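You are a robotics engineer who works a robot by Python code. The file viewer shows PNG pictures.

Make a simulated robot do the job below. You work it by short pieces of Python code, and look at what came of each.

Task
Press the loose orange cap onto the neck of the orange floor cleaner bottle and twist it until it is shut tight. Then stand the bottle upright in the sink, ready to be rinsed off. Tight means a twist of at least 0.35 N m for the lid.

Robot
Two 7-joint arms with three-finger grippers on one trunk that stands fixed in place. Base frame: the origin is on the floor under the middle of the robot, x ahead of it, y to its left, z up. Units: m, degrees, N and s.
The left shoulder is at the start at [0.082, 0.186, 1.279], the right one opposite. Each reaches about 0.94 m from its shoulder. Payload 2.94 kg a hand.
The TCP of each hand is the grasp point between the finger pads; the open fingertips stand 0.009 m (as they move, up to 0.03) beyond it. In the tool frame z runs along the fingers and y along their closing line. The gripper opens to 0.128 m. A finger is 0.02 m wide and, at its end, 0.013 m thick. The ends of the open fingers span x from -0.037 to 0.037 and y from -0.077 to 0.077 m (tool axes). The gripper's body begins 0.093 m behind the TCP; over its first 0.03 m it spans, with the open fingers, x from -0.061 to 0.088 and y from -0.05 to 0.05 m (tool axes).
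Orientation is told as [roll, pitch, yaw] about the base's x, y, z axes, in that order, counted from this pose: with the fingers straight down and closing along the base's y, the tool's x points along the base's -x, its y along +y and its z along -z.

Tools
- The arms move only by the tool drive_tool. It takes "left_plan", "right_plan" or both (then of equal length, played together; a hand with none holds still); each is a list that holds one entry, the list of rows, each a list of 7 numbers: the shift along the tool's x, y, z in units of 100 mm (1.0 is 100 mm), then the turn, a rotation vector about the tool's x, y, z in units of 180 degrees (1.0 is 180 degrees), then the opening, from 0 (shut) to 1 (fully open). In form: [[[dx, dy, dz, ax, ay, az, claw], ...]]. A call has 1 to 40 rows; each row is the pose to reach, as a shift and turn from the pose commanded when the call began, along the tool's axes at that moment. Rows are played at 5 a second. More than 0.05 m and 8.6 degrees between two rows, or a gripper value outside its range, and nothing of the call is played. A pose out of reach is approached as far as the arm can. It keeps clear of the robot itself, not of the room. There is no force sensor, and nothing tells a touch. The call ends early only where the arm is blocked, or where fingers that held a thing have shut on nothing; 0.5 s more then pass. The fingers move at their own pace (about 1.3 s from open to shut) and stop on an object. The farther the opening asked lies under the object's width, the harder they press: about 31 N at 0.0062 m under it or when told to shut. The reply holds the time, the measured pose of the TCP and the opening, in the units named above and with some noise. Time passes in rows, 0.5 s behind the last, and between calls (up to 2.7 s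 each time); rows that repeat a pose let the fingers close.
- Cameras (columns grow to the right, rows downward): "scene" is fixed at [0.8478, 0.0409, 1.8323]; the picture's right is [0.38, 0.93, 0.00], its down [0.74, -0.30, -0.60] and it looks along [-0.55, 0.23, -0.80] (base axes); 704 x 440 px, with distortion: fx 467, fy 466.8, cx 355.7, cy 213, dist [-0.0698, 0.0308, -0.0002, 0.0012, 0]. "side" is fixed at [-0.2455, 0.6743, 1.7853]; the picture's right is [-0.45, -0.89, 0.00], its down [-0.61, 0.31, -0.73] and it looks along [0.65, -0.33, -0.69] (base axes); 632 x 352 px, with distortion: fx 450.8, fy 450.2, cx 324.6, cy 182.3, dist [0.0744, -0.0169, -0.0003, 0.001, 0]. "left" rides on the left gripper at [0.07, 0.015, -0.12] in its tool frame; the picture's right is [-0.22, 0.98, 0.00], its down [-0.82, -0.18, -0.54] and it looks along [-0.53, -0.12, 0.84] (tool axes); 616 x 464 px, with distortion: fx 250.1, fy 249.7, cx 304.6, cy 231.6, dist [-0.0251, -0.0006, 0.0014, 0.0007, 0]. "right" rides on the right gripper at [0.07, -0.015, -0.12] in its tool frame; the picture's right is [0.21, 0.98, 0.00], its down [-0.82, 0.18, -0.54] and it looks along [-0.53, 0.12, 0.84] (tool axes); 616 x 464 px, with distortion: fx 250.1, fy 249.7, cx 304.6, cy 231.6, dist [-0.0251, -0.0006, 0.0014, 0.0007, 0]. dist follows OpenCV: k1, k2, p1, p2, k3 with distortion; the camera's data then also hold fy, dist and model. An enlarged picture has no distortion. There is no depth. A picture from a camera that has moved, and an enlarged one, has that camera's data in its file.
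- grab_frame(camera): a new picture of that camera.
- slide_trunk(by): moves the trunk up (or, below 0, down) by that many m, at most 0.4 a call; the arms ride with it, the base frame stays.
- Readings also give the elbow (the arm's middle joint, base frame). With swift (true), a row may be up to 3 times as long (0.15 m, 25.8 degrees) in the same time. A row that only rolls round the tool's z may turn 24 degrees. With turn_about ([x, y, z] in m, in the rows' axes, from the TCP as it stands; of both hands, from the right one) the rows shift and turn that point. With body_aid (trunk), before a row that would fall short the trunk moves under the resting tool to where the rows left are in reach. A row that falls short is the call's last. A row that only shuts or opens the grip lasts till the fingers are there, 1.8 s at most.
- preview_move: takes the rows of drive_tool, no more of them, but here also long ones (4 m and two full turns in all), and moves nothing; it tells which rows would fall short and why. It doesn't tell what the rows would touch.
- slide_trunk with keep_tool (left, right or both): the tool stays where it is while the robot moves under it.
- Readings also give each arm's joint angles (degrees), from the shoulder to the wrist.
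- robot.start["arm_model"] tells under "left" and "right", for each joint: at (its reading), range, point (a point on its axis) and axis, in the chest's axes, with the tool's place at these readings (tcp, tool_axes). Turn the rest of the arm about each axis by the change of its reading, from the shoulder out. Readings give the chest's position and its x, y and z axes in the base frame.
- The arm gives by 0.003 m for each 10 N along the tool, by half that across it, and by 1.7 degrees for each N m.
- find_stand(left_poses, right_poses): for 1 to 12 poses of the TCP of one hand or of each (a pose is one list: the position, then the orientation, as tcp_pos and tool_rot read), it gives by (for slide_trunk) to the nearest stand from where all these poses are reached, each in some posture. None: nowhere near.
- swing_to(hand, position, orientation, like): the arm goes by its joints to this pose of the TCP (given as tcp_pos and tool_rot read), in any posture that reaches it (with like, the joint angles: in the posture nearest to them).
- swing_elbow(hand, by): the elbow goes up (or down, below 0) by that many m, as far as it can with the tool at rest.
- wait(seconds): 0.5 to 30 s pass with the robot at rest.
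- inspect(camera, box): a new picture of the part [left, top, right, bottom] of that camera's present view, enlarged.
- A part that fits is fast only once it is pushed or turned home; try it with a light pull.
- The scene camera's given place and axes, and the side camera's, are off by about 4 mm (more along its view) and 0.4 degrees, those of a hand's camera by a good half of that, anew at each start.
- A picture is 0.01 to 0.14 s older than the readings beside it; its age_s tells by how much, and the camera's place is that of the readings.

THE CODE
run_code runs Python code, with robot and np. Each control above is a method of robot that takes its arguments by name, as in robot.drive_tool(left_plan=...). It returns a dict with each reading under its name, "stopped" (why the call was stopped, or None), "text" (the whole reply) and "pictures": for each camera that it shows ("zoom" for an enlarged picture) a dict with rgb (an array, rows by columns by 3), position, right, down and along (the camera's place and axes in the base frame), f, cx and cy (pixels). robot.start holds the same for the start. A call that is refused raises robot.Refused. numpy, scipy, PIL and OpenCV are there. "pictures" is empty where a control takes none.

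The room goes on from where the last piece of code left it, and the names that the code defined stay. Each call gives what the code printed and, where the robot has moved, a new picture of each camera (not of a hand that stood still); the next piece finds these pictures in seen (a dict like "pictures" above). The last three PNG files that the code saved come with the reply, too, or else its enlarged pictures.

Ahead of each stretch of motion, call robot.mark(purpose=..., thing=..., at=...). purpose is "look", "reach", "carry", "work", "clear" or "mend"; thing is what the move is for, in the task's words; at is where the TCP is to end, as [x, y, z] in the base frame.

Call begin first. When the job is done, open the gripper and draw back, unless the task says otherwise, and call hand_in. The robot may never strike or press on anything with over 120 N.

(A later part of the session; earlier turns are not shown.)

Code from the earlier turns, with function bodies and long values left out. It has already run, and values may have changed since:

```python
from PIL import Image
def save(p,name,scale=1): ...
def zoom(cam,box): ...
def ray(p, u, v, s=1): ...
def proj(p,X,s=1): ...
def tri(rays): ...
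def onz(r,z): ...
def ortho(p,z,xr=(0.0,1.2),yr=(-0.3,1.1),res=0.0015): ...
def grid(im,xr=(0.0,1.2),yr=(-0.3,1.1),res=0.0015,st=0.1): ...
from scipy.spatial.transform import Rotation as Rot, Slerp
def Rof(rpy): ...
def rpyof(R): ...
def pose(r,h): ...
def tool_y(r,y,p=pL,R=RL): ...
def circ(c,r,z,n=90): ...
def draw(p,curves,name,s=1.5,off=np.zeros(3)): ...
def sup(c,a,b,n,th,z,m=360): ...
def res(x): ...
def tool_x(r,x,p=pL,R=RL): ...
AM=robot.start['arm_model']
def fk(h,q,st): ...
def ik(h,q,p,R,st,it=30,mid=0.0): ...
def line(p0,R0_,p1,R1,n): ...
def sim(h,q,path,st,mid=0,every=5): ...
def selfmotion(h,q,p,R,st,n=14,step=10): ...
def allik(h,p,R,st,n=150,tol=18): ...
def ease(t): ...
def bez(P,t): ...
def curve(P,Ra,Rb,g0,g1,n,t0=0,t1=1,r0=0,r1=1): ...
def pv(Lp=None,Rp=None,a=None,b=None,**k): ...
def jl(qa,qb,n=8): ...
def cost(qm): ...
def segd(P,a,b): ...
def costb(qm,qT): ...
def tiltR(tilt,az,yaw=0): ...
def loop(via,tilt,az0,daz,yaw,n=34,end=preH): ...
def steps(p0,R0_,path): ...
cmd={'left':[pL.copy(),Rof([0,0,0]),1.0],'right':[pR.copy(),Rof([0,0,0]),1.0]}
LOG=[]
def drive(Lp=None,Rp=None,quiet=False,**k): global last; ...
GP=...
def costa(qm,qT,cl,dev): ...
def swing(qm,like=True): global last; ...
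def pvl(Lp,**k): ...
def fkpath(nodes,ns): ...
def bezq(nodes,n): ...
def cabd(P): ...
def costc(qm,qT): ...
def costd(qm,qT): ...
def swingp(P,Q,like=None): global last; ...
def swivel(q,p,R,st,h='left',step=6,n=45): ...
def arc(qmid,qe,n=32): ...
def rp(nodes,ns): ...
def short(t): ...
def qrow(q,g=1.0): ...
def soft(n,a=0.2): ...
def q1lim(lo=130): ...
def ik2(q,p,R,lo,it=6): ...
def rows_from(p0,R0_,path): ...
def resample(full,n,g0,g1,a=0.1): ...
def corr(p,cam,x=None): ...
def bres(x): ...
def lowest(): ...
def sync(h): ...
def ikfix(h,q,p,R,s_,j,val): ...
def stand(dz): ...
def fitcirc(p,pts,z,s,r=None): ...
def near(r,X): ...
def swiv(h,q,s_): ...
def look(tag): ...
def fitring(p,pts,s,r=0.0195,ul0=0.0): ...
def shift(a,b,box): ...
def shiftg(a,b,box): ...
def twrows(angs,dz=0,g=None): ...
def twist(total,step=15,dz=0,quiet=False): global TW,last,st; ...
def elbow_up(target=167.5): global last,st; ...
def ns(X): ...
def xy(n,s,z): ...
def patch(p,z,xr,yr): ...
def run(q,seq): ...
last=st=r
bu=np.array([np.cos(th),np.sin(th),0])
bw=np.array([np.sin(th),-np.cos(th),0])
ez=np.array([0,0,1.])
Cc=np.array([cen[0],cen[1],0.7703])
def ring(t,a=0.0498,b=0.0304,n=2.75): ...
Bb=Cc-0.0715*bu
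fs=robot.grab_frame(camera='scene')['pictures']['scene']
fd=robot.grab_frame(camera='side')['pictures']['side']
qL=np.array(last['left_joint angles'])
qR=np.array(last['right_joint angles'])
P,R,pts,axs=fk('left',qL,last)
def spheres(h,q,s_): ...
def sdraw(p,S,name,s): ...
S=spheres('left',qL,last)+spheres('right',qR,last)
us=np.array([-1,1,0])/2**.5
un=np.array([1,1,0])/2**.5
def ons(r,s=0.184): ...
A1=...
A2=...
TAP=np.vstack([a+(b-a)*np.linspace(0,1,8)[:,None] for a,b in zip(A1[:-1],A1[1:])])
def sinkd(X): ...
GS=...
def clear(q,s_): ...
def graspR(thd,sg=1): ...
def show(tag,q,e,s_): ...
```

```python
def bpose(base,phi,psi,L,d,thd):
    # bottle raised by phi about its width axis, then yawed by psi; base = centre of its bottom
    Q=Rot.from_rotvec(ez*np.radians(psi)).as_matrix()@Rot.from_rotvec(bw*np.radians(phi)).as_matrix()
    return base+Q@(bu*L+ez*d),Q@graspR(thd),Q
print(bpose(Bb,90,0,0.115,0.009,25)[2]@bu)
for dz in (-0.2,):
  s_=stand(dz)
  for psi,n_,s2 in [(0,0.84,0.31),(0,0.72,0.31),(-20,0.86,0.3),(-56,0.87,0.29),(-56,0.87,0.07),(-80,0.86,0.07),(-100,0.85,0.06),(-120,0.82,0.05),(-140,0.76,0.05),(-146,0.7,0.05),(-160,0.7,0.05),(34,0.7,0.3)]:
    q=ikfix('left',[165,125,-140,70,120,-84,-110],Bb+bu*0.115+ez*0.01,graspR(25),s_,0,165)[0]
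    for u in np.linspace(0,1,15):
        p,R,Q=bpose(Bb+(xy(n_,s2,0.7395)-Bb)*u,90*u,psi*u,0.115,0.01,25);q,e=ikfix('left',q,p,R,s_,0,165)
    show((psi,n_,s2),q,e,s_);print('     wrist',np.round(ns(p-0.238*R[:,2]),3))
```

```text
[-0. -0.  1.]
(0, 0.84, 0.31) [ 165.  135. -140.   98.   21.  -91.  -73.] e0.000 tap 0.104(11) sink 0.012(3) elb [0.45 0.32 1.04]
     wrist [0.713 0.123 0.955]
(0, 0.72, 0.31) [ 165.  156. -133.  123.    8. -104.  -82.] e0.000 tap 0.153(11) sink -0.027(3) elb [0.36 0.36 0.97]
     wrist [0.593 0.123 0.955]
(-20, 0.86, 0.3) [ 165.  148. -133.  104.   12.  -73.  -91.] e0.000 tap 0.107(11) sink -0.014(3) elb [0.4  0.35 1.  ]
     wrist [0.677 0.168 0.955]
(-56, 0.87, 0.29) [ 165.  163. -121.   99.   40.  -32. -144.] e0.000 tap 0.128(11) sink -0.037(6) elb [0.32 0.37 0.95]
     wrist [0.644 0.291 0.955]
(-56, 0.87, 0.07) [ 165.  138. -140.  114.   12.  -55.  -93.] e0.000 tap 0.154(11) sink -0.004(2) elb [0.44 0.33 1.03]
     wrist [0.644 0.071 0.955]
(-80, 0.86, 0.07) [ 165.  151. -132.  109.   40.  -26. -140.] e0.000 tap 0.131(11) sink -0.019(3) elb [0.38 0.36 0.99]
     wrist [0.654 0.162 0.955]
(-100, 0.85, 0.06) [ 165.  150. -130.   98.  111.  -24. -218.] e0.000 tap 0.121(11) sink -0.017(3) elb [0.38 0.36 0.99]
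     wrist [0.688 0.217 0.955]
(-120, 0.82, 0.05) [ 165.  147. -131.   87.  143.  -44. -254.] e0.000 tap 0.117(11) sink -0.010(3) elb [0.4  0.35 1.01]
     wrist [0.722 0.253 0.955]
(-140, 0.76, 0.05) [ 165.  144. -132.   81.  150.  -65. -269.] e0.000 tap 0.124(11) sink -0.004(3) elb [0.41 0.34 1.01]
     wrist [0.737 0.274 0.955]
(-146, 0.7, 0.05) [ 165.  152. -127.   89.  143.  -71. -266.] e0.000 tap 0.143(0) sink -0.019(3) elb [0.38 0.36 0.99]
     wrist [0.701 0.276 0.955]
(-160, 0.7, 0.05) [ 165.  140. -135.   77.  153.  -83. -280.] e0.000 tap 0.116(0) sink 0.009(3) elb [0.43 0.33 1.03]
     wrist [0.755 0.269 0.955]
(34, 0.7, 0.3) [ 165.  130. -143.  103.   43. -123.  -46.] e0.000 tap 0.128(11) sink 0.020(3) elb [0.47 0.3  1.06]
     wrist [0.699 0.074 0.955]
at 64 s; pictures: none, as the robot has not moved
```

```python
for r in LOG:
    print(r.get('clock'),r.get('left_tcp_pos'),r.get('left_joint angles'),round(r['chest position'][2],3) if 'chest position' in r else '',(r.get('stopped') or '')[:110])
```

```text
3.7 [0.3168, 0.4468, 1.3995] [155.5, 19.3, 79.0, 99.1, 43.6, 105.9, 80.6] 1.253 
13.0 [0.0107, 0.2414, 1.6654] [160.7, 28.0, 59.0, 109.0, 112.9, -111.8, 59.2] 1.254 
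20.7 [0.5287, 0.208, 1.1253] [161.5, 70.5, -142.7, 109.2, 125.8, -61.8, 141.0] 1.254 
21.4 [0.5327, 0.2074, 1.1113] [160.6, 68.7, -144.5, 109.2, 126.2, -58.8, 140.5] 1.254 
27.0 [0.5358, 0.2073, 1.0054] [161.9, 77.7, -134.1, 113.6, 115.8, -66.0, 149.0] 1.163 
27.9 [0.5364, 0.206, 1.0049] [162.0, 77.8, -134.0, 114.0, 115.4, -65.5, 149.5] 1.163 
30.3 [0.5923, 0.2399, 1.2088] [161.1, 77.0, -110.7, 85.6, 121.8, -98.7, 163.2] 1.165 stopped in row 10 (left hand): the arm was blocked (arm near the robot's body); the commanded pose is now the 
32.8 [0.6677, 0.2804, 1.2039] [166.6, 63.7, -137.6, 64.8, 135.3, -90.6, 159.8] 1.165 
35.3 [0.6678, 0.2809, 1.2042] [166.6, 63.8, -137.5, 64.8, 135.2, -90.6, 159.8] 1.165 
37.5 [0.6666, 0.2813, 1.2024] [166.6, 63.8, -137.5, 64.8, 135.2, -90.6, 159.8] 1.165 
38.7 [0.6699, 0.2829, 1.1724] [164.3, 65.5, -135.9, 68.0, 133.2, -87.6, 161.2] 1.165 
39.4 [0.6684, 0.281, 1.1751] [162.7, 66.7, -132.1, 68.6, 130.5, -88.6, 162.8] 1.165 
42.2 [0.6657, 0.2708, 1.1728] [161.3, 67.9, -127.9, 70.1, 128.8, -89.5, 14.4] 1.162 stopped in row 13 (left hand): the arm was blocked (arm near the robot's body); the commanded pose is now the 
45.2 [0.6619, 0.2792, 1.1703] [164.8, 66.3, -135.9, 70.0, 133.3, -87.5, -97.9] 1.164 
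46.1 [0.6621, 0.2795, 1.1706] [162.1, 68.1, -130.2, 70.1, 129.6, -89.3, -114.6] 1.165 
48.8 [0.6618, 0.2803, 1.1712] [161.8, 68.2, -129.7, 70.0, 129.3, -89.4, -116.9] 1.165 
51.2 [0.6619, 0.2815, 1.1989] [165.6, 66.4, -133.2, 67.0, 132.3, -91.4, -118.9] 1.165 
54.8 [0.4981, 0.5716, 1.1511] [160.9, 109.2, -113.1, 77.0, 100.4, -108.3, -138.8] 1.165 stopped in row 17 (left hand): the arm was blocked (arm near the robot's body); the commanded pose is now the 
56.3 [0.4976, 0.5728, 1.1526] [160.7, 109.1, -112.9, 76.9, 100.4, -108.2, -138.8] 1.165 stopped in row 2 (left hand): the arm was blocked (arm near the robot's body); the commanded pose is now the m
59.0 [0.4321, 0.5278, 1.0286] [161.2, 126.2, -115.1, 103.9, 96.4, -103.5, -127.4] 1.14 
60.8 [0.432, 0.5294, 1.0007] [167.9, 128.4, -123.4, 104.4, 92.9, -102.3, -127.8] 1.14 
64.2 [0.503, 0.474, 1.1233] [162.3, 109.1, -110.6, 93.1, 105.2, -107.1, -121.3] 1.14
at 64 s; pictures: none, as the robot has not moved
```

```python
for dz in (-0.19,-0.205):
  s_=stand(dz)
  for thd,L,d in ((25,0.12,0.009),(28,0.122,0.0105)):
    print('--',dz,thd,L)
    q0,e=ikfix('left',[165,125,-140,70,120,-84,-110],Bb+bu*L+ez*d,graspR(thd),s_,0,163);show('grasp',q0,e,s_)
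    for psi,n_,s2 in [(0,0.84,0.29),(0,0.84,0.32),(10,0.84,0.29),(10,0.84,0.32),(18,0.84,0.30),(18,0.84,0.33)]:
        p,R,Q=bpose(xy(n_,s2,0.7395),90,psi,L,d,thd);q,e=ikfix('left',[165,135,-140,98,21,-91,-73],p,R,s_,0,163)
        show((psi,n_,s2),q,e,s_);print('      ',np.round([sinkd(c)-r for c,r in spheres('left',q,s_)[:8]],3))
```

```text
-- -0.19 25 0.12
grasp [ 163.  123. -145.   67.  127.  -81. -113.] e0.000 tap 0.058(0) sink 0.080(11) elb [0.49 0.28 1.09]
(0, 0.84, 0.29) [ 163.  130. -143.   98.   25.  -92.  -68.] e0.000 tap 0.095(11) sink 0.030(3) elb [0.47 0.31 1.07]
       [0.088 0.111 0.036 0.03  0.046 0.077 0.08  0.117]
(0, 0.84, 0.32) [ 163.  135. -141.   97.   22.  -89.  -72.] e0.000 tap 0.103(11) sink 0.020(3) elb [0.45 0.32 1.06]
       [0.089 0.11  0.028 0.02  0.037 0.066 0.065 0.103]
(10, 0.84, 0.29) [ 163.  120. -149.   91.   37.  -95.  -59.] e0.000 tap 0.092(2) sink 0.027(24) elb [0.5  0.27 1.1 ]
       [0.089 0.1   0.068 0.061 0.075 0.105 0.113 0.149]
(10, 0.84, 0.32) [ 163.  125. -146.   90.   33.  -94.  -63.] e0.000 tap 0.098(2) sink 0.027(24) elb [0.49 0.29 1.09]
       [0.117 0.128 0.06  0.05  0.062 0.092 0.097 0.134]
(18, 0.84, 0.3) [ 163.  113. -156.   83.   48.  -94.  -53.] e0.000 tap 0.070(2) sink 0.024(24) elb [0.53 0.24 1.13]
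       [0.088 0.099 0.094 0.086 0.098 0.127 0.137 0.17 ]
(18, 0.84, 0.33) [ 163.  118. -153.   82.   43.  -93.  -57.] e0.000 tap 0.072(2) sink 0.024(24) elb [0.51 0.26 1.11]
       [0.116 0.124 0.087 0.075 0.086 0.113 0.121 0.156]
-- -0.19 28 0.122
grasp [ 163.  121. -150.   63.  134.  -81. -118.] e0.000 tap 0.063(2) sink 0.076(11) elb [0.5  0.28 1.1 ]
(0, 0.84, 0.29) [ 163.  131. -140.   98.   27.  -91.  -71.] e0.000 tap 0.090(11) sink 0.033(24) elb [0.46 0.31 1.07]
       [0.094 0.118 0.042 0.035 0.05  0.079 0.077 0.115]
(0, 0.84, 0.32) [ 163.  136. -138.   97.   24.  -89.  -75.] e0.000 tap 0.099(11) sink 0.026(3) elb [0.45 0.33 1.05]
       [0.095 0.118 0.035 0.026 0.042 0.068 0.063 0.102]
(10, 0.84, 0.29) [ 163.  122. -146.   91.   38.  -95.  -62.] e0.000 tap 0.088(2) sink 0.027(24) elb [0.5  0.28 1.1 ]
       [0.095 0.11  0.073 0.064 0.076 0.104 0.108 0.145]
(10, 0.84, 0.32) [ 163.  126. -143.   90.   34.  -93.  -66.] e0.000 tap 0.093(2) sink 0.027(24) elb [0.48 0.29 1.08]
       [0.123 0.138 0.065 0.054 0.065 0.093 0.093 0.131]
(18, 0.84, 0.3) [ 163.  115. -151.   84.   48.  -94.  -56.] e0.000 tap 0.065(2) sink 0.024(24) elb [0.52 0.25 1.12]
       [0.094 0.109 0.097 0.087 0.098 0.124 0.13  0.164]
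(18, 0.84, 0.33) [ 163.  120. -149.   83.   43.  -94.  -60.] e0.000 tap 0.068(2) sink 0.024(24) elb [0.51 0.27 1.1 ]
       [0.122 0.129 0.09  0.077 0.087 0.111 0.115 0.151]
-- -0.205 25 0.12
grasp [ 163.  126. -139.   69.  123.  -84. -111.] e0.000 tap 0.058(0) sink 0.078(4) elb [0.49 0.29 1.07]
(0, 0.84, 0.29) [ 163.  132. -138.  100.   24.  -93.  -71.] e0.000 tap 0.095(11) sink 0.020(3) elb [0.46 0.31 1.05]
       [0.089 0.111 0.029 0.02  0.034 0.062 0.059 0.098]
(0, 0.84, 0.32) [ 163.  136. -136.   99.   21.  -91.  -76.] e0.000 tap 0.103(11) sink 0.012(3) elb [0.45 0.33 1.04]
       [0.089 0.11  0.022 0.012 0.026 0.052 0.046 0.085]
(10, 0.84, 0.29) [ 163.  123. -143.   92.   34.  -97.  -63.] e0.000 tap 0.095(11) sink 0.027(24) elb [0.5  0.28 1.08]
       [0.088 0.1   0.061 0.05  0.06  0.086 0.088 0.125]
(10, 0.84, 0.32) [ 163.  128. -141.   91.   30.  -96.  -67.] e0.000 tap 0.101(11) sink 0.027(24) elb [0.48 0.3  1.07]
       [0.117 0.129 0.054 0.04  0.049 0.075 0.074 0.112]
(18, 0.84, 0.3) [ 163.  117. -148.   85.   43.  -98.  -57.] e0.000 tap 0.077(2) sink 0.024(24) elb [0.52 0.25 1.1 ]
       [0.087 0.1   0.086 0.073 0.081 0.104 0.108 0.143]
(18, 0.84, 0.33) [ 163.  121. -146.   84.   39.  -97.  -61.] e0.000 tap 0.079(2) sink 0.024(24) elb [0.51 0.27 1.08]
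       [0.116 0.125 0.079 0.064 0.07  0.092 0.094 0.131]
-- -0.205 28 0.122
grasp [ 163.  124. -142.   65.  129.  -85. -115.] e0.000 tap 0.065(0) sink 0.076(11) elb [0.5  0.28 1.08]
(0, 0.84, 0.29) [ 163.  133. -136.  100.   26.  -93.  -74.] e0.000 tap 0.090(11) sink 0.026(3) elb [0.46 0.32 1.05]
       [0.095 0.118 0.036 0.026 0.039 0.064 0.057 0.096]
(0, 0.84, 0.32) [ 163.  137. -134.   98.   24.  -90.  -78.] e0.000 tap 0.099(11) sink 0.018(3) elb [0.44 0.33 1.04]
       [0.095 0.117 0.029 0.018 0.032 0.054 0.045 0.084]
(10, 0.84, 0.29) [ 163.  125. -140.   92.   36.  -97.  -65.] e0.000 tap 0.089(11) sink 0.027(24) elb [0.49 0.28 1.08]
       [0.095 0.11  0.066 0.054 0.063 0.087 0.085 0.123]
(10, 0.84, 0.32) [ 163.  129. -138.   91.   32.  -95.  -69.] e0.000 tap 0.094(1) sink 0.027(24) elb [0.48 0.3  1.06]
       [0.123 0.138 0.059 0.045 0.053 0.076 0.072 0.11 ]
(18, 0.84, 0.3) [ 163.  119. -145.   85.   44.  -98.  -60.] e0.000 tap 0.071(2) sink 0.024(24) elb [0.51 0.26 1.09]
       [0.094 0.11  0.09  0.076 0.083 0.103 0.103 0.14 ]
(18, 0.84, 0.33) [ 163.  123. -142.   84.   40.  -97.  -64.] e0.000 tap 0.075(2) sink 0.024(24) elb [0.5  0.28 1.08]
       [0.122 0.13  0.083 0.067 0.072 0.092 0.09  0.128]
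at 64 s; pictures: none, as the robot has not moved
```

```python
pL,RL=pose(last,'left');pR,RR=pose(last,'right')
q=qL.copy()
for dd in np.arange(0.02,0.111,0.02):
    q,e=ik('left',q,pL-ez*dd,RL,stand(-0.114-dd));show(round(dd,2),q,e,stand(-0.114-dd))
for tgt,rp in (((0.47,-0.06,1.03),[0,-60,35]),((0.5,-0.08,1.0),[0,-55,30]),((0.47,-0.02,1.04),[0,-60,42])):
    pa=curve([pR,pR-RR[:,2]*0.08,np.array(tgt)],RR,Rof(rp),0.85,0.85,12)
    q=sim('right',qR,pa,last,0,4)
    for dd in (0.025,0.05,0.075,0.1):
        q,e=ik('right',q,np.array(tgt)-ez*dd,Rof(rp),stand(-0.114-dd))
    print('after slide',np.round(q),np.round(fk('right',q,stand(-0.214))[2][[3,5]],3))
print([ (r['clock'],r['right_joint angles'][0]) for r in LOG])
```

```text
0.02 [ 165.  111. -108.   95.  104. -109. -121.] e0.000 tap 0.141(3) sink 0.178(24) elb [0.51 0.24 1.22]
0.04 [ 166.  112. -107.   95.  104. -110. -120.] e0.000 tap 0.132(3) sink 0.158(24) elb [0.52 0.24 1.2 ]
0.06 [ 168.  113. -105.   96.  103. -112. -120.] e0.000 tap 0.125(3) sink 0.138(24) elb [0.52 0.24 1.17]
0.08 [ 169.  114. -104.   97.  103. -113. -119.] e0.000 tap 0.120(3) sink 0.118(24) elb [0.52 0.24 1.14]
0.1 [ 170.  115. -102.   98.  103. -114. -119.] e0.000 tap 0.116(3) sink 0.098(24) elb [0.53 0.24 1.12]
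3 [0.537 0.097 1.058] [  97.   56.  -51.  139. -143.   70. -119.] elb [ 0.423 -0.375  1.076] 0.0
7 [0.492 0.006 1.05 ] [  87.   71.  -41.  144. -138.   73. -114.] elb [ 0.36  -0.456  1.09 ] 0.0839
11 [ 0.47 -0.06  1.03] [  63.   85.  -21.  144. -136.   64. -116.] elb [ 0.258 -0.526  1.101] 0.1536
after slide [  57.   78.   -2.  144. -132.   75. -123.] [[ 0.273 -0.52   0.928]
 [ 0.405 -0.232  1.044]]
3 [0.539 0.096 1.056] [  97.   55.  -51.  138. -142.   72. -119.] elb [ 0.426 -0.371  1.078] 0.0
7 [ 0.509 -0.005  1.034] [  89.   70.  -44.  144. -137.   76. -114.] elb [ 0.366 -0.451  1.092] 0.0555
11 [ 0.5  -0.08  1.  ] [  70.   83.  -32.  144. -137.   68. -115.] elb [ 0.279 -0.515  1.1  ] 0.0958
after slide [  63.   73.  -10.  144. -134.   81. -125.] [[ 0.298 -0.5    0.905]
 [ 0.41  -0.207  1.028]]
3 [0.537 0.1   1.059] [  97.   57.  -51.  138. -142.   68. -121.] elb [ 0.421 -0.378  1.078] 0.0
7 [0.492 0.027 1.056] [  91.   69.  -43.  144. -136.   69. -118.] elb [ 0.371 -0.446  1.095] 0.0588
11 [ 0.47 -0.02  1.04] [  75.   78.  -30.  144. -133.   65. -121.] elb [ 0.307 -0.498  1.089] 0.1193
after slide [  71.   64.  -11.  144. -129.   83. -131.] [[ 0.34  -0.461  0.878]
 [ 0.411 -0.181  1.052]]
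[(3.7, 80.7), (13.0, 80.5), (20.7, 80.5), (21.4, 80.4), (27.0, 90.7), (27.9, 90.7), (30.3, 90.5), (32.8, 90.5), (35.3, 103.0), (37.5, 103.0), (38.7, 103.0), (39.4, 102.7), (42.2, 102.8), (45.2, 102.6), (46.1, 102.2), (48.8, 97.9), (51.2, 98.1), (54.8, 98.1), (56.3, 98.1), (59.0, 96.3), (60.8, 96.4), (64.2, 96.4)]
at 64 s; pictures: none, as the robot has not moved
```

```python
tgt=np.array([0.635,-0.15,1.01]);rp=[0,-65,17]
paR=curve([pR,np.array([0.59,0.0,1.06]),tgt],RR,Rof(rp),0.85,0.85,12)
q=sim('right',qR,paR,last,0,3)
for dd in (0.025,0.05,0.075,0.1): q,e=ik('right',q,tgt-ez*dd,Rof(rp),stand(-0.114-dd))
print('after slide',np.round(q),np.round(fk('right',q,stand(-0.214))[2][[3,5]],3), 'nmax',max((tgt+Rof(rp)@c)@un+r for c,r in GS))
print('low',[round(min((w[0]+w[1]@c)[2]-r for c,r in GS),3) for w in paR])
s_=stand(-0.214);TH,LG,DG=25,0.115,0.0095
pG=Bb+bu*LG+ez*DG;RG=graspR(TH)
p0=pL-ez*0.1;p1=Bb+bu*0.075+ez*0.085;R1=graspR(3)
pa=curve([p0,Bb+bu*0.04+ez*0.2,p1],RL,R1,0.8,1,10)+curve([p1,pG+ez*0.03,pG],R1,RG,1,1,8)
q=np.array([169,115,-102,98,103,-114,-119.]);qm=q.copy()
for i,w in enumerate(pa):
    qm,e=ik('left',qm,w[0],w[1],s_)
    q,e=ikfix('left',q,w[0],w[1],s_,0,max(163,qm[0]));show(i,q,e,s_);print('        minnorm',np.round(qm),np.round(ns(w[0]),3))
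```

```text
2 [0.571 0.089 1.049] [  94.   57.  -51.  135. -145.   65. -121.] elb [ 0.415 -0.384  1.068] 0.0
5 [ 0.594 -0.005  1.044] [  88.   69.  -46.  138. -147.   65. -117.] elb [ 0.367 -0.448  1.081] 0.0
8 [ 0.621 -0.104  1.024] [  78.   81.  -42.  138. -150.   60. -112.] elb [ 0.306 -0.5    1.101] 0.0
11 [ 0.635 -0.15   1.01 ] [  73.   85.  -41.  136. -153.   56. -108.] elb [ 0.28  -0.516  1.111] 0.0
after slide [  77.   90.  -35.  141. -153.   59. -106.] [[ 0.296 -0.523  1.014]
 [ 0.429 -0.213  1.011]] nmax 0.3978848422468466
low [np.float64(1.007), np.float64(1.008), np.float64(1.009), np.float64(1.009), np.float64(1.007), np.float64(1.004), np.float64(0.998), np.float64(0.991), np.float64(0.984), np.float64(0.976), np.float64(0.971), np.float64(0.969)]
0 [ 169.  116. -101.   98.  102. -114. -118.] e0.000 tap 0.114(3) sink 0.095(24) elb [0.52 0.24 1.12]
        minnorm [ 169.  116. -101.   98.  102. -114. -118.] [ 0.692 -0.015  1.02 ]
1 [ 169.  118. -102.   98.  101. -114. -115.] e0.000 tap 0.108(3) sink 0.086(24) elb [0.52 0.25 1.11]
        minnorm [ 169.  118. -102.   98.  101. -114. -115.] [ 0.695 -0.002  1.012]
2 [ 168.  120. -102.   99.  100. -113. -111.] e0.000 tap 0.101(2) sink 0.072(24) elb [0.51 0.26 1.1 ]
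        minnorm [ 168.  120. -102.   99.  100. -113. -111.] [0.699 0.016 0.998]
3 [ 167.  123. -103.   99.   99. -112. -107.] e0.000 tap 0.089(19) sink 0.054(25) elb [0.5  0.27 1.09]
        minnorm [ 167.  123. -103.   99.   99. -112. -107.] [0.704 0.036 0.978]
4 [ 166.  126. -104.   99.   97. -109. -101.] e0.000 tap 0.073(19) sink 0.038(25) elb [0.49 0.29 1.08]
        minnorm [ 166.  126. -104.   99.   97. -109. -101.] [0.71  0.056 0.955]
5 [ 165.  129. -107.   99.   96. -106.  -96.] e0.000 tap 0.063(11) sink 0.036(25) elb [0.48 0.3  1.07]
        minnorm [ 165.  129. -107.   99.   96. -106.  -96.] [0.715 0.072 0.929]
6 [ 164.  130. -109.   98.   95. -103.  -91.] e0.000 tap 0.050(1) sink 0.049(25) elb [0.47 0.3  1.06]
        minnorm [ 164.  130. -109.   98.   95. -103.  -91.] [0.72  0.085 0.902]
7 [ 163.  132. -112.   98.   94. -100.  -86.] e0.000 tap 0.040(1) sink 0.059(25) elb [0.47 0.31 1.06]
        minnorm [ 163.  132. -112.   98.   94.  -99.  -86.] [0.725 0.094 0.878]
8 [ 163.  132. -114.   97.   94.  -97.  -83.] e0.000 tap 0.034(1) sink 0.063(6) elb [0.47 0.31 1.05]
        minnorm [ 163.  132. -114.   97.   94.  -97.  -83.] [0.728 0.098 0.862]
9 [ 163.  132. -115.   97.   93.  -96.  -82.] e0.000 tap 0.034(1) sink 0.062(6) elb [0.47 0.31 1.05]
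        minnorm [ 162.  132. -115.   97.   94.  -96.  -82.] [0.729 0.1   0.855]
10 [ 163.  132. -116.   96.   94.  -96.  -83.] e0.000 tap 0.028(1) sink 0.061(6) elb [0.47 0.31 1.05]
        minnorm [ 163.  132. -116.   96.   94.  -95.  -83.] [0.731 0.103 0.851]
11 [ 163.  133. -117.   93.   96.  -94.  -86.] e0.000 tap 0.016(1) sink 0.060(6) elb [0.47 0.31 1.05]
        minnorm [ 163.  133. -117.   93.   96.  -94.  -86.] [0.736 0.11  0.842]
12 [ 164.  133. -120.   88.   99.  -92.  -90.] e0.000 tap 0.011(1) sink 0.057(6) elb [0.47 0.31 1.05]
        minnorm [ 164.  133. -120.   88.   99.  -92.  -90.] [0.741 0.118 0.828]
13 [ 165.  132. -124.   83.  103.  -91.  -95.] e0.000 tap 0.019(1) sink 0.054(6) elb [0.47 0.31 1.05]
        minnorm [ 165.  132. -124.   83.  103.  -91.  -95.] [0.746 0.125 0.814]
14 [ 167.  132. -128.   78.  107.  -90. -100.] e0.000 tap 0.029(0) sink 0.052(6) elb [0.47 0.3  1.04]
        minnorm [ 167.  132. -128.   78.  107.  -90. -100.] [0.749 0.13  0.8  ]
15 [ 169.  131. -132.   74.  111.  -90. -104.] e0.000 tap 0.042(0) sink 0.050(6) elb [0.48 0.3  1.04]
        minnorm [ 169.  131. -132.   74.  111.  -90. -104.] [0.751 0.132 0.79 ]
16 [ 170.  130. -135.   71.  114.  -89. -106.] e0.000 tap 0.052(0) sink 0.049(6) elb [0.48 0.3  1.04]
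        minnorm [ 170.  130. -135.   71.  114.  -89. -106.] [0.751 0.133 0.782]
17 [ 170.  130. -137.   70.  116.  -89. -107.] e0.000 tap 0.057(0) sink 0.051(6) elb [0.48 0.29 1.04]
        minnorm [ 170.  130. -137.   70.  116.  -89. -107.] [0.752 0.133 0.78 ]
at 64 s; pictures: none, as the robot has not moved
```

```python
def rollb(a): return Rot.from_rotvec(bu*np.radians(a)).as_matrix()
print((rollb(-8)@ez)@un)
p1=Bb+bu*0.07+ez*0.08-bw*0.008;R1=rollb(-8)@graspR(2)
pa=curve([p0,Bb+bu*0.045+ez*0.2-bw*0.01,p1],RL,R1,0.8,1,10)+curve([p1,Bb+bu*0.085+ez*0.018,pG],R1,RG,1,1,8,r0=0.1)
q=np.array([169,115,-102,98,103,-114,-119.]);qm=q.copy()
for i,w in enumerate(pa):
    qm,e=ik('left',qm,w[0],w[1],s_)
    q,e=ikfix('left',q,w[0],w[1],s_,0,max(163,qm[0]-0.5*i));show((i,round(qm[0])),q,e,s_)
qG=q.copy()
_S=sup((0,0),0.0498,0.0304,2.75,0,0,40);BP=np.vstack([bu*t+_S[:,:1]*bw+_S[:,1:2]*ez for t in(0,0.15)]+[bu*0.25+0.0195*(np.cos(a)*bw+np.sin(a)*ez)[None] for a in np.linspace(0,6.28,8)])
def upright(baseF,psiF,hF,N=60,L=None,d=None):
    L=L or LG;d=d or DG
    pF,RF,QF=bpose(baseF,90,psiF,L,d,TH);W1=pF-0.238*RF[:,2];pg=Bb+bu*L+ez*d;W0=pg-0.238*RG[:,2]
    out=[];bb_=[]
    for u in np.linspace(0,1,N+1):
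        W=bez([W0,xy(0.70,0.2,1),xy(0.69,0.13,1),W1],u);psi=psiF*min(1,u/0.35)
        p,R,Q=bpose(np.zeros(3),90*u,psi,L,d,TH);w=p-0.238*R[:,2]
        h=0.0004+0.008*min(1,u/0.15)+(hF-0.0084)*u
        b=np.array([W[0]-w[0],W[1]-w[1],0.7395+h-(BP@Q.T)[:,2].min()])
        out.append((b+p,R,0.0));bb_.append((b,Q))
    return out,bb_
full,bb_=upright(xy(0.835,0.305,0.7395),10,0.015,20)
qm=q.copy()
for i,(w,(b,Q)) in enumerate(zip(full,bb_)):
    qm,e=ik('left',qm,w[0],w[1],s_);q,e=ikfix('left',q,w[0],w[1],s_,0,163)
    show((i,round(qm[0]),np.round(ns(b),3).tolist(),round(float(min(sinkd(x) for x in b+BP@Q.T)),3)),q,e,s_)
```

```text
-0.11510736826562247
(0, 169) [ 169.  116. -101.   98.  102. -114. -118.] e0.000 tap 0.114(3) sink 0.095(25) elb [0.52 0.24 1.11]
(1, 169) [ 169.  118. -101.   99.  101. -113. -115.] e0.000 tap 0.109(3) sink 0.087(25) elb [0.52 0.25 1.11]
(2, 169) [ 168.  122. -101.  100.  100. -112. -111.] e0.000 tap 0.103(2) sink 0.074(25) elb [0.51 0.27 1.09]
(3, 168) [ 167.  126. -101.  102.   98. -110. -107.] e0.000 tap 0.087(19) sink 0.057(25) elb [0.49 0.29 1.08]
(4, 167) [ 165.  130. -102.  103.   96. -107. -102.] e0.000 tap 0.068(11) sink 0.043(25) elb [0.48 0.3  1.07]
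(5, 166) [ 164.  133. -104.  104.   94. -103.  -96.] e0.000 tap 0.058(11) sink 0.042(25) elb [0.46 0.31 1.06]
(6, 165) [ 163.  136. -107.  104.   93.  -99.  -90.] e0.000 tap 0.061(1) sink 0.053(25) elb [0.45 0.32 1.05]
(7, 165) [ 163.  138. -110.  105.   91.  -95.  -85.] e0.000 tap 0.057(1) sink 0.046(6) elb [0.44 0.33 1.04]
(8, 165) [ 163.  139. -112.  105.   89.  -92.  -82.] e0.000 tap 0.057(1) sink 0.041(6) elb [0.44 0.33 1.03]
(9, 165) [ 163.  139. -113.  105.   89.  -91.  -81.] e0.000 tap 0.058(1) sink 0.039(6) elb [0.44 0.33 1.03]
(10, 165) [ 163.  139. -114.  105.   89.  -91.  -81.] e0.000 tap 0.058(1) sink 0.039(6) elb [0.44 0.33 1.03]
(11, 165) [ 163.  139. -116.  103.   90.  -89.  -83.] e0.000 tap 0.052(1) sink 0.039(6) elb [0.44 0.33 1.03]
(12, 166) [ 163.  138. -119.   98.   94.  -87.  -86.] e0.000 tap 0.045(1) sink 0.040(6) elb [0.44 0.33 1.03]
(13, 168) [ 163.  136. -122.   92.   99.  -85.  -91.] e0.000 tap 0.042(1) sink 0.044(6) elb [0.45 0.32 1.04]
(14, 170) [ 163.  134. -126.   85.  106.  -85.  -97.] e0.000 tap 0.046(0) sink 0.050(6) elb [0.46 0.32 1.04]
(15, 170) [ 163.  131. -130.   78.  113.  -85. -102.] e0.000 tap 0.048(0) sink 0.058(6) elb [0.47 0.31 1.05]
(16, 170) [ 163.  129. -133.   73.  118.  -86. -107.] e0.000 tap 0.054(0) sink 0.065(6) elb [0.48 0.3  1.06]
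(17, 170) [ 163.  128. -135.   71.  121.  -86. -109.] e0.000 tap 0.057(0) sink 0.068(6) elb [0.49 0.29 1.06]
(0, 163, [0.687, 0.038, 0.77], 0.043) [ 163.  128. -135.   71.  121.  -86. -109.] e0.000 tap 0.057(0) sink 0.068(6) elb [0.49 0.29 1.06]
(1, 159, [0.686, 0.048, 0.773], 0.055) [ 163.  132. -128.   76.  112.  -88. -103.] e0.000 tap 0.041(0) sink 0.058(6) elb [0.47 0.31 1.05]
(2, 156, [0.686, 0.058, 0.776], 0.057) [ 163.  134. -123.   80.  105.  -90.  -98.] e0.000 tap 0.029(0) sink 0.051(6) elb [0.46 0.32 1.04]
(3, 154, [0.688, 0.07, 0.778], 0.058) [ 163.  136. -120.   84.   99.  -93.  -94.] e0.000 tap 0.023(0) sink 0.046(6) elb [0.45 0.32 1.04]
(4, 152, [0.69, 0.082, 0.778], 0.06) [ 163.  138. -117.   87.   94.  -95.  -90.] e0.000 tap 0.022(1) sink 0.042(6) elb [0.44 0.33 1.03]
(5, 150, [0.693, 0.095, 0.778], 0.062) [ 163.  139. -115.   90.   89.  -97.  -88.] e0.000 tap 0.020(1) sink 0.040(6) elb [0.44 0.33 1.03]
(6, 148, [0.697, 0.109, 0.777], 0.066) [ 163.  140. -114.   93.   84.  -98.  -85.] e0.000 tap 0.020(1) sink 0.038(6) elb [0.43 0.33 1.03]
(7, 147, [0.702, 0.123, 0.776], 0.069) [ 163.  140. -113.   95.   80. -100.  -83.] e0.000 tap 0.022(1) sink 0.037(6) elb [0.43 0.33 1.03]
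(8, 145, [0.706, 0.139, 0.775], 0.073) [ 163.  140. -112.   96.   75. -102.  -82.] e0.000 tap 0.025(1) sink 0.036(6) elb [0.43 0.34 1.03]
(9, 143, [0.711, 0.154, 0.774], 0.075) [ 163.  141. -112.   98.   71. -103.  -82.] e0.000 tap 0.028(1) sink 0.036(6) elb [0.43 0.34 1.03]
(10, 142, [0.718, 0.17, 0.773], 0.074) [ 163.  140. -112.   99.   67. -104.  -82.] e0.000 tap 0.032(1) sink 0.036(6) elb [0.43 0.34 1.03]
(11, 141, [0.726, 0.185, 0.771], 0.076) [ 163.  140. -113.  100.   62. -104.  -81.] e0.000 tap 0.036(1) sink 0.037(6) elb [0.43 0.34 1.03]
(12, 139, [0.735, 0.2, 0.77], 0.08) [ 163.  140. -114.  101.   58. -104.  -81.] e0.000 tap 0.040(1) sink 0.037(6) elb [0.43 0.33 1.03]
(13, 138, [0.744, 0.214, 0.768], 0.087) [ 163.  139. -115.  101.   54. -104.  -81.] e0.000 tap 0.044(1) sink 0.038(6) elb [0.44 0.33 1.03]
(14, 136, [0.755, 0.229, 0.766], 0.086) [ 163.  139. -117.  101.   50. -104.  -80.] e0.000 tap 0.049(1) sink 0.040(6) elb [0.44 0.33 1.03]
(15, 135, [0.767, 0.243, 0.764], 0.082) [ 163.  138. -119.  101.   46. -104.  -79.] e0.000 tap 0.055(1) sink 0.041(6) elb [0.44 0.33 1.03]
(16, 134, [0.779, 0.256, 0.763], 0.078) [ 163.  137. -122.  101.   42. -103.  -78.] e0.000 tap 0.062(1) sink 0.044(6) elb [0.45 0.32 1.04]
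(17, 132, [0.792, 0.27, 0.761], 0.075) [ 163.  135. -125.  100.   38. -103.  -76.] e0.000 tap 0.070(1) sink 0.047(6) elb [0.45 0.32 1.04]
(18, 131, [0.806, 0.282, 0.759], 0.073) [ 163.  133. -128.   98.   35. -102.  -74.] e0.000 tap 0.076(11) sink 0.044(3) elb [0.46 0.31 1.04]
(19, 129, [0.82, 0.294, 0.757], 0.065) [ 163.  131. -132.   97.   32. -101.  -72.] e0.000 tap 0.081(11) sink 0.041(3) elb [0.47 0.31 1.05]
(20, 128, [0.835, 0.305, 0.754], 0.051) [ 163.  128. -137.   94.   30. -100.  -69.] e0.000 tap 0.087(11) sink 0.033(24) elb [0.48 0.3  1.06]
at 64 s; pictures: none, as the robot has not moved
```

```python
robot.mark(purpose='clear',thing='orange floor cleaner bottle',at=tgt.tolist())
paR=curve([cmd['right'][0],np.array([0.59,0.0,1.06]),tgt],cmd['right'][1],Rof(rp),0.85,0.85,11)
print(steps(cmd['right'][0],cmd['right'][1],paR));print(pv(None,paR,b=cmd['right'][:2]))
```

```text
(np.float64(0.03979271540749664), np.float64(4.150304271937403))
every row is in reach
at 64 s; pictures: scene, side
```

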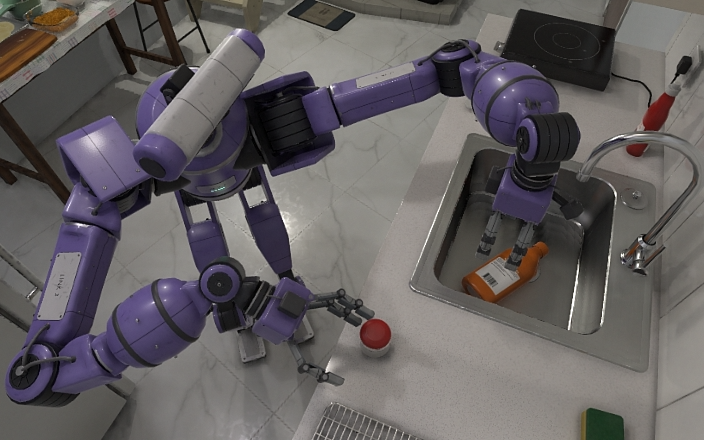

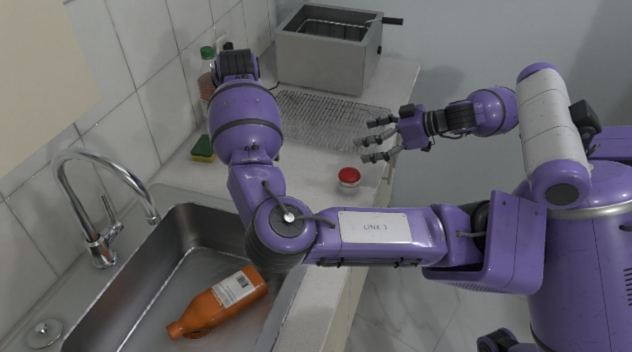

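```python
cs=corr(fs,'scene')
for u in [(128,403),(92,438)]: X=onz(ray(cs,*u),0);print(X,ns(X))
print(proj(cs,np.array([[0.07,-0.55,z] for z in (0,0.3,0.6,0.9)])))
zz=zoom('scene',[0,260,200,440]);save(zz,'fr.png',1.2)
```

```text
[ 0.085  -0.6019  0.    ] [-0.3655 -0.4857  0.    ]
[ 0.1644 -0.7436  0.    ] [-0.4096 -0.6421  0.    ]
[[141.0521 394.2763]
 [107.1857 368.9584]
 [ 61.1472 334.1668]
 [ -5.0798 283.6681]]
at 64 s; pictures: fr.png
```

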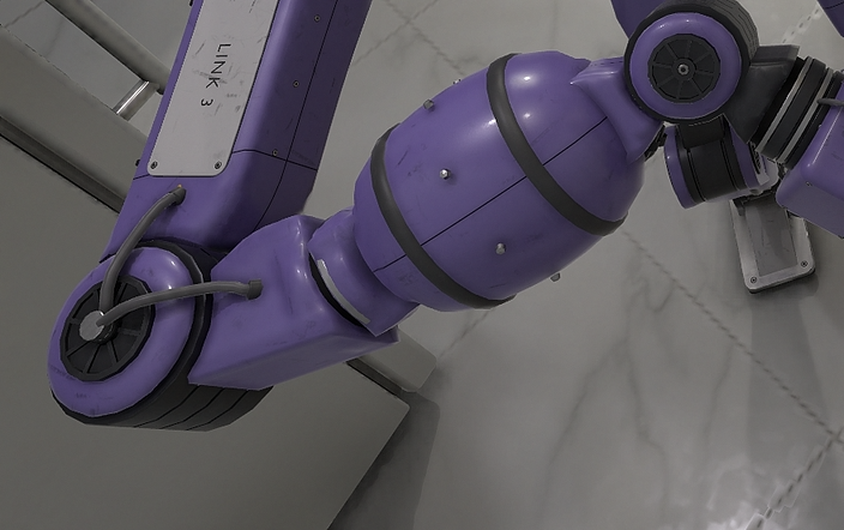

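```python
robot.mark(purpose='clear',thing='orange floor cleaner bottle',at=tgt.tolist())
r=drive(None,paR)
```

```text
clock: 66.9
left_tcp_pos: [0.5031, 0.4739, 1.1232]
left_tool_rot: [0.3, 0.0, -136.8]
left_opening: 0.1024
left_joint angles: [162.3, 109.1, -110.6, 93.1, 105.2, -107.1, -121.3]
left_elbow: [0.1887, 0.5298, 1.2536]
right_tcp_pos: [0.6354, -0.147, 1.0117]
right_tool_rot: [0.2, -65.3, 16.9]
right_opening: 0.1085
right_joint angles: [72.3, 84.1, -39.6, 135.9, -153.3, 57.0, -109.1]
right_elbow: [0.2801, -0.5143, 1.1081]
right joints allow a turn about the tool's z of: [360.0, -70.0]
trunk travel left (down, up): [-0.346, 0.201]
chest position: [0.0655, -0.0001, 1.1398]
chest axes: [[0.846, -0.0001, -0.5332], [0.0, 1.0, 0.0], [0.5332, 0.0, 0.846]]
left err mm [ 1.1  0.1 -1.8] deg [ 0.14 -0.    0.1 ] open 0.1024
right err mm [0.4 3.  1.7] deg [ 0.17 -0.26  0.08] open 0.1085
at 67 s; pictures: scene, right, side
```

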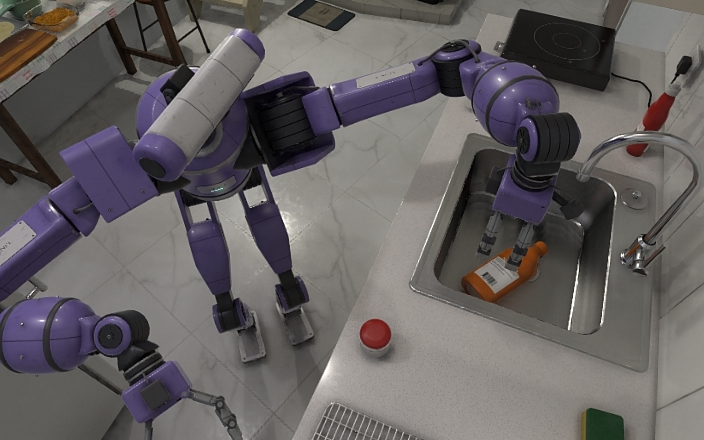

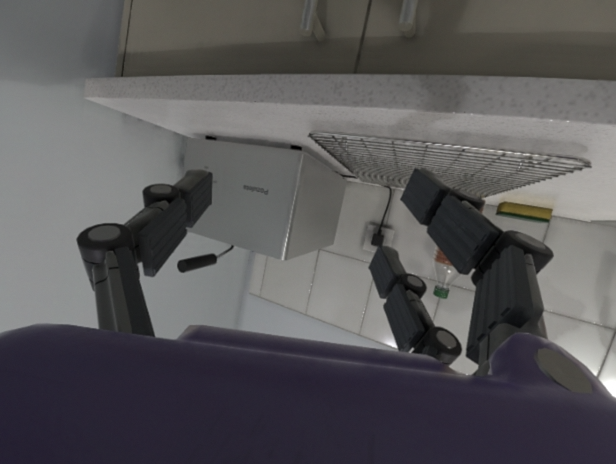

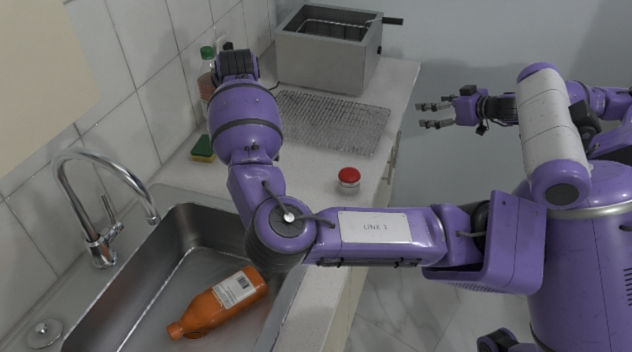

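```python
robot.mark(purpose='mend',thing='orange floor cleaner bottle',at=np.round(pG,3).tolist())
r=robot.slide_trunk(by=-0.095);last=r;LOG.append({a:b for a,b in r.items() if a!='pictures'});print(r['text'],r['stopped'])
sync('left');sync('right');print(cmd)
```

```text
clock: 68.5
left_tcp_pos: [0.5015, 0.474, 1.0295]
left_tool_rot: [0.4, 0.1, -136.8]
left_opening: 0.1024
left_joint angles: [157.9, 112.9, -98.8, 96.9, 104.3, -109.6, -119.8]
left_elbow: [0.1921, 0.5373, 1.1471]
right_tcp_pos: [0.6353, -0.149, 0.9179]
right_tool_rot: [0.1, -65.3, 17.2]
right_opening: 0.1085
right_joint angles: [65.3, 81.9, -26.8, 138.5, -152.6, 60.2, -114.2]
right_elbow: [0.2862, -0.5163, 0.9836]
trunk travel left (down, up): [-0.251, 0.296]
chest position: [0.0825, 0.0001, 1.0507]
chest axes: [[0.7994, 0.0001, -0.6008], [0.0, 1.0, 0.0001], [0.6008, -0.0001, 0.7994]] None
{'left': [array([0.5015, 0.474 , 1.0295]), array([[ 0.729 ,  0.6845,  0.0061],
       [ 0.6845, -0.729 , -0.0039],
       [ 0.0017,  0.007 , -1.    ]]), 0.8], 'right': [array([ 0.6353, -0.149 ,  0.9179]), array([[-0.3992, -0.2972,  0.8674],
       [-0.1236,  0.9548,  0.2703],
       [-0.9085,  0.0007, -0.4179]]), np.float64(0.85)]}
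at 69 s; pictures: scene, right, left, side
```

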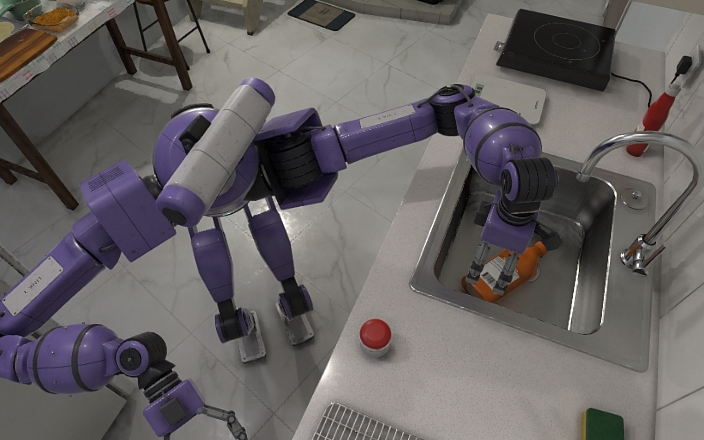

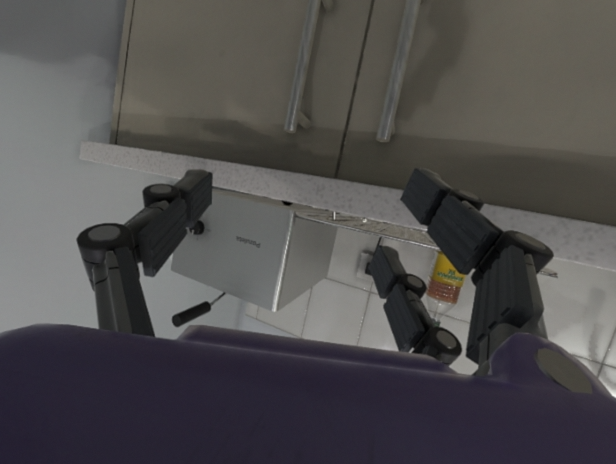

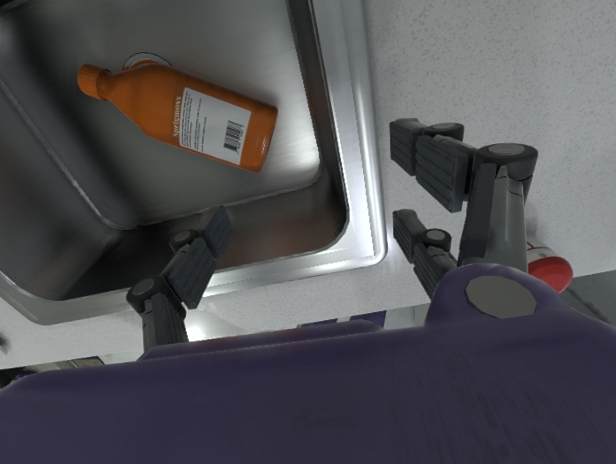

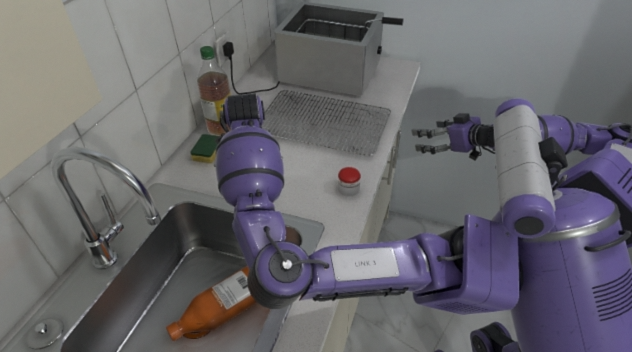

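```python
st=last;qL=np.array(last['left_joint angles']);pL,RL=cmd['left'][:2]
save(zoom('scene',[220,90,360,220]),'sh1.png',1.3);save(zoom('side',[390,180,560,340]),'sh2.png',1.5)
for q1 in (158,159,160,161,162):
    q,e=ikfix('left',qL+[0,4,-3,0,0,-2,0],pL,RL,st,0,q1);show(q1,q,e,st)
pa=curve([pL,xy(0.66,0.06,1.035),p1],RL,R1,0.8,1,10)+curve([p1,Bb+bu*0.085+ez*0.018,pG],R1,RG,1,1,8,r0=0.1)
qm=qL.copy()
for i,w in enumerate(pa):
    qm,e=ik('left',qm,w[0],w[1],st)
    q,e=ikfix('left',q,w[0],w[1],st,0,162.5);show((i,round(qm[0],1)),q,e,st)
print(pvl(pa))
```

```text
158 [ 158.  113.  -99.   97.  104. -110. -120.] e0.000 tap 0.122(3) sink 0.104(25) elb [0.52 0.24 1.15]
159 [ 159.  113. -100.   97.  104. -110. -120.] e0.000 tap 0.122(3) sink 0.104(25) elb [0.52 0.24 1.14]
160 [ 160.  113. -101.   97.  104. -110. -120.] e0.000 tap 0.122(3) sink 0.104(25) elb [0.52 0.24 1.14]
161 [ 161.  113. -102.   97.  104. -110. -120.] e0.000 tap 0.121(3) sink 0.104(25) elb [0.52 0.24 1.14]
162 [ 162.  113. -103.   97.  104. -110. -120.] e0.000 tap 0.121(3) sink 0.104(25) elb [0.52 0.24 1.14]
(0, np.float64(158.1)) [ 162.  114. -103.   97.  104. -110. -118.] e0.000 tap 0.121(3) sink 0.104(25) elb [0.51 0.25 1.14]
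(1, np.float64(158.4)) [ 162.  116. -102.   99.  103. -111. -114.] e0.000 tap 0.121(3) sink 0.104(25) elb [0.51 0.26 1.13]
(2, np.float64(158.6)) [ 162.  119. -101.  101.  103. -111. -109.] e0.000 tap 0.120(19) sink 0.099(25) elb [0.5  0.27 1.12]
(3, np.float64(158.1)) [ 162.  123. -101.  103.  101. -110. -103.] e0.000 tap 0.106(19) sink 0.088(25) elb [0.49 0.29 1.11]
(4, np.float64(157.1)) [ 162.  127. -103.  104.   99. -108.  -97.] e0.000 tap 0.081(11) sink 0.070(25) elb [0.47 0.3  1.09]
(5, np.float64(155.6)) [ 162.  131. -106.  105.   96. -104.  -92.] e0.000 tap 0.060(11) sink 0.052(25) elb [0.46 0.32 1.08]
(6, np.float64(154.2)) [ 162.  134. -110.  106.   93. -100.  -87.] e0.000 tap 0.060(11) sink 0.048(25) elb [0.45 0.33 1.06]
(7, np.float64(153.1)) [ 162.  136. -115.  105.   90.  -95.  -84.] e0.000 tap 0.066(1) sink 0.056(23) elb [0.44 0.33 1.05]
(8, np.float64(152.6)) [ 162.  137. -119.  104.   89.  -91.  -81.] e0.000 tap 0.059(1) sink 0.055(6) elb [0.44 0.34 1.05]
(9, np.float64(152.5)) [ 162.  137. -120.  104.   88.  -89.  -80.] e0.000 tap 0.058(1) sink 0.053(6) elb [0.44 0.34 1.05]
(10, np.float64(152.4)) [ 162.  137. -121.  103.   88.  -88.  -80.] e0.000 tap 0.058(1) sink 0.053(6) elb [0.44 0.34 1.04]
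(11, np.float64(152.8)) [ 162.  137. -123.  101.   90.  -86.  -82.] e0.000 tap 0.052(1) sink 0.053(6) elb [0.44 0.34 1.05]
(12, np.float64(153.7)) [ 162.  136. -126.   96.   94.  -84.  -86.] e0.000 tap 0.045(1) sink 0.056(6) elb [0.44 0.33 1.05]
(13, np.float64(155.2)) [ 162.  134. -130.   90.  100.  -82.  -91.] e0.000 tap 0.042(1) sink 0.061(6) elb [0.45 0.33 1.05]
(14, np.float64(157.4)) [ 162.  131. -134.   83.  108.  -81.  -97.] e0.000 tap 0.046(0) sink 0.066(3) elb [0.46 0.32 1.06]
(15, np.float64(159.9)) [ 162.  127. -139.   76.  116.  -81. -104.] e0.000 tap 0.048(0) sink 0.073(3) elb [0.47 0.31 1.07]
(16, np.float64(162.3)) [ 162.  124. -144.   70.  123.  -81. -109.] e0.000 tap 0.054(0) sink 0.081(3) elb [0.49 0.29 1.08]
(17, np.float64(163.5)) [ 162.  123. -147.   68.  127.  -81. -112.] e0.000 tap 0.057(0) sink 0.083(11) elb [0.49 0.29 1.09]
every row is in reach
at 69 s; pictures: scene, side, sh1.png, sh2.png
```

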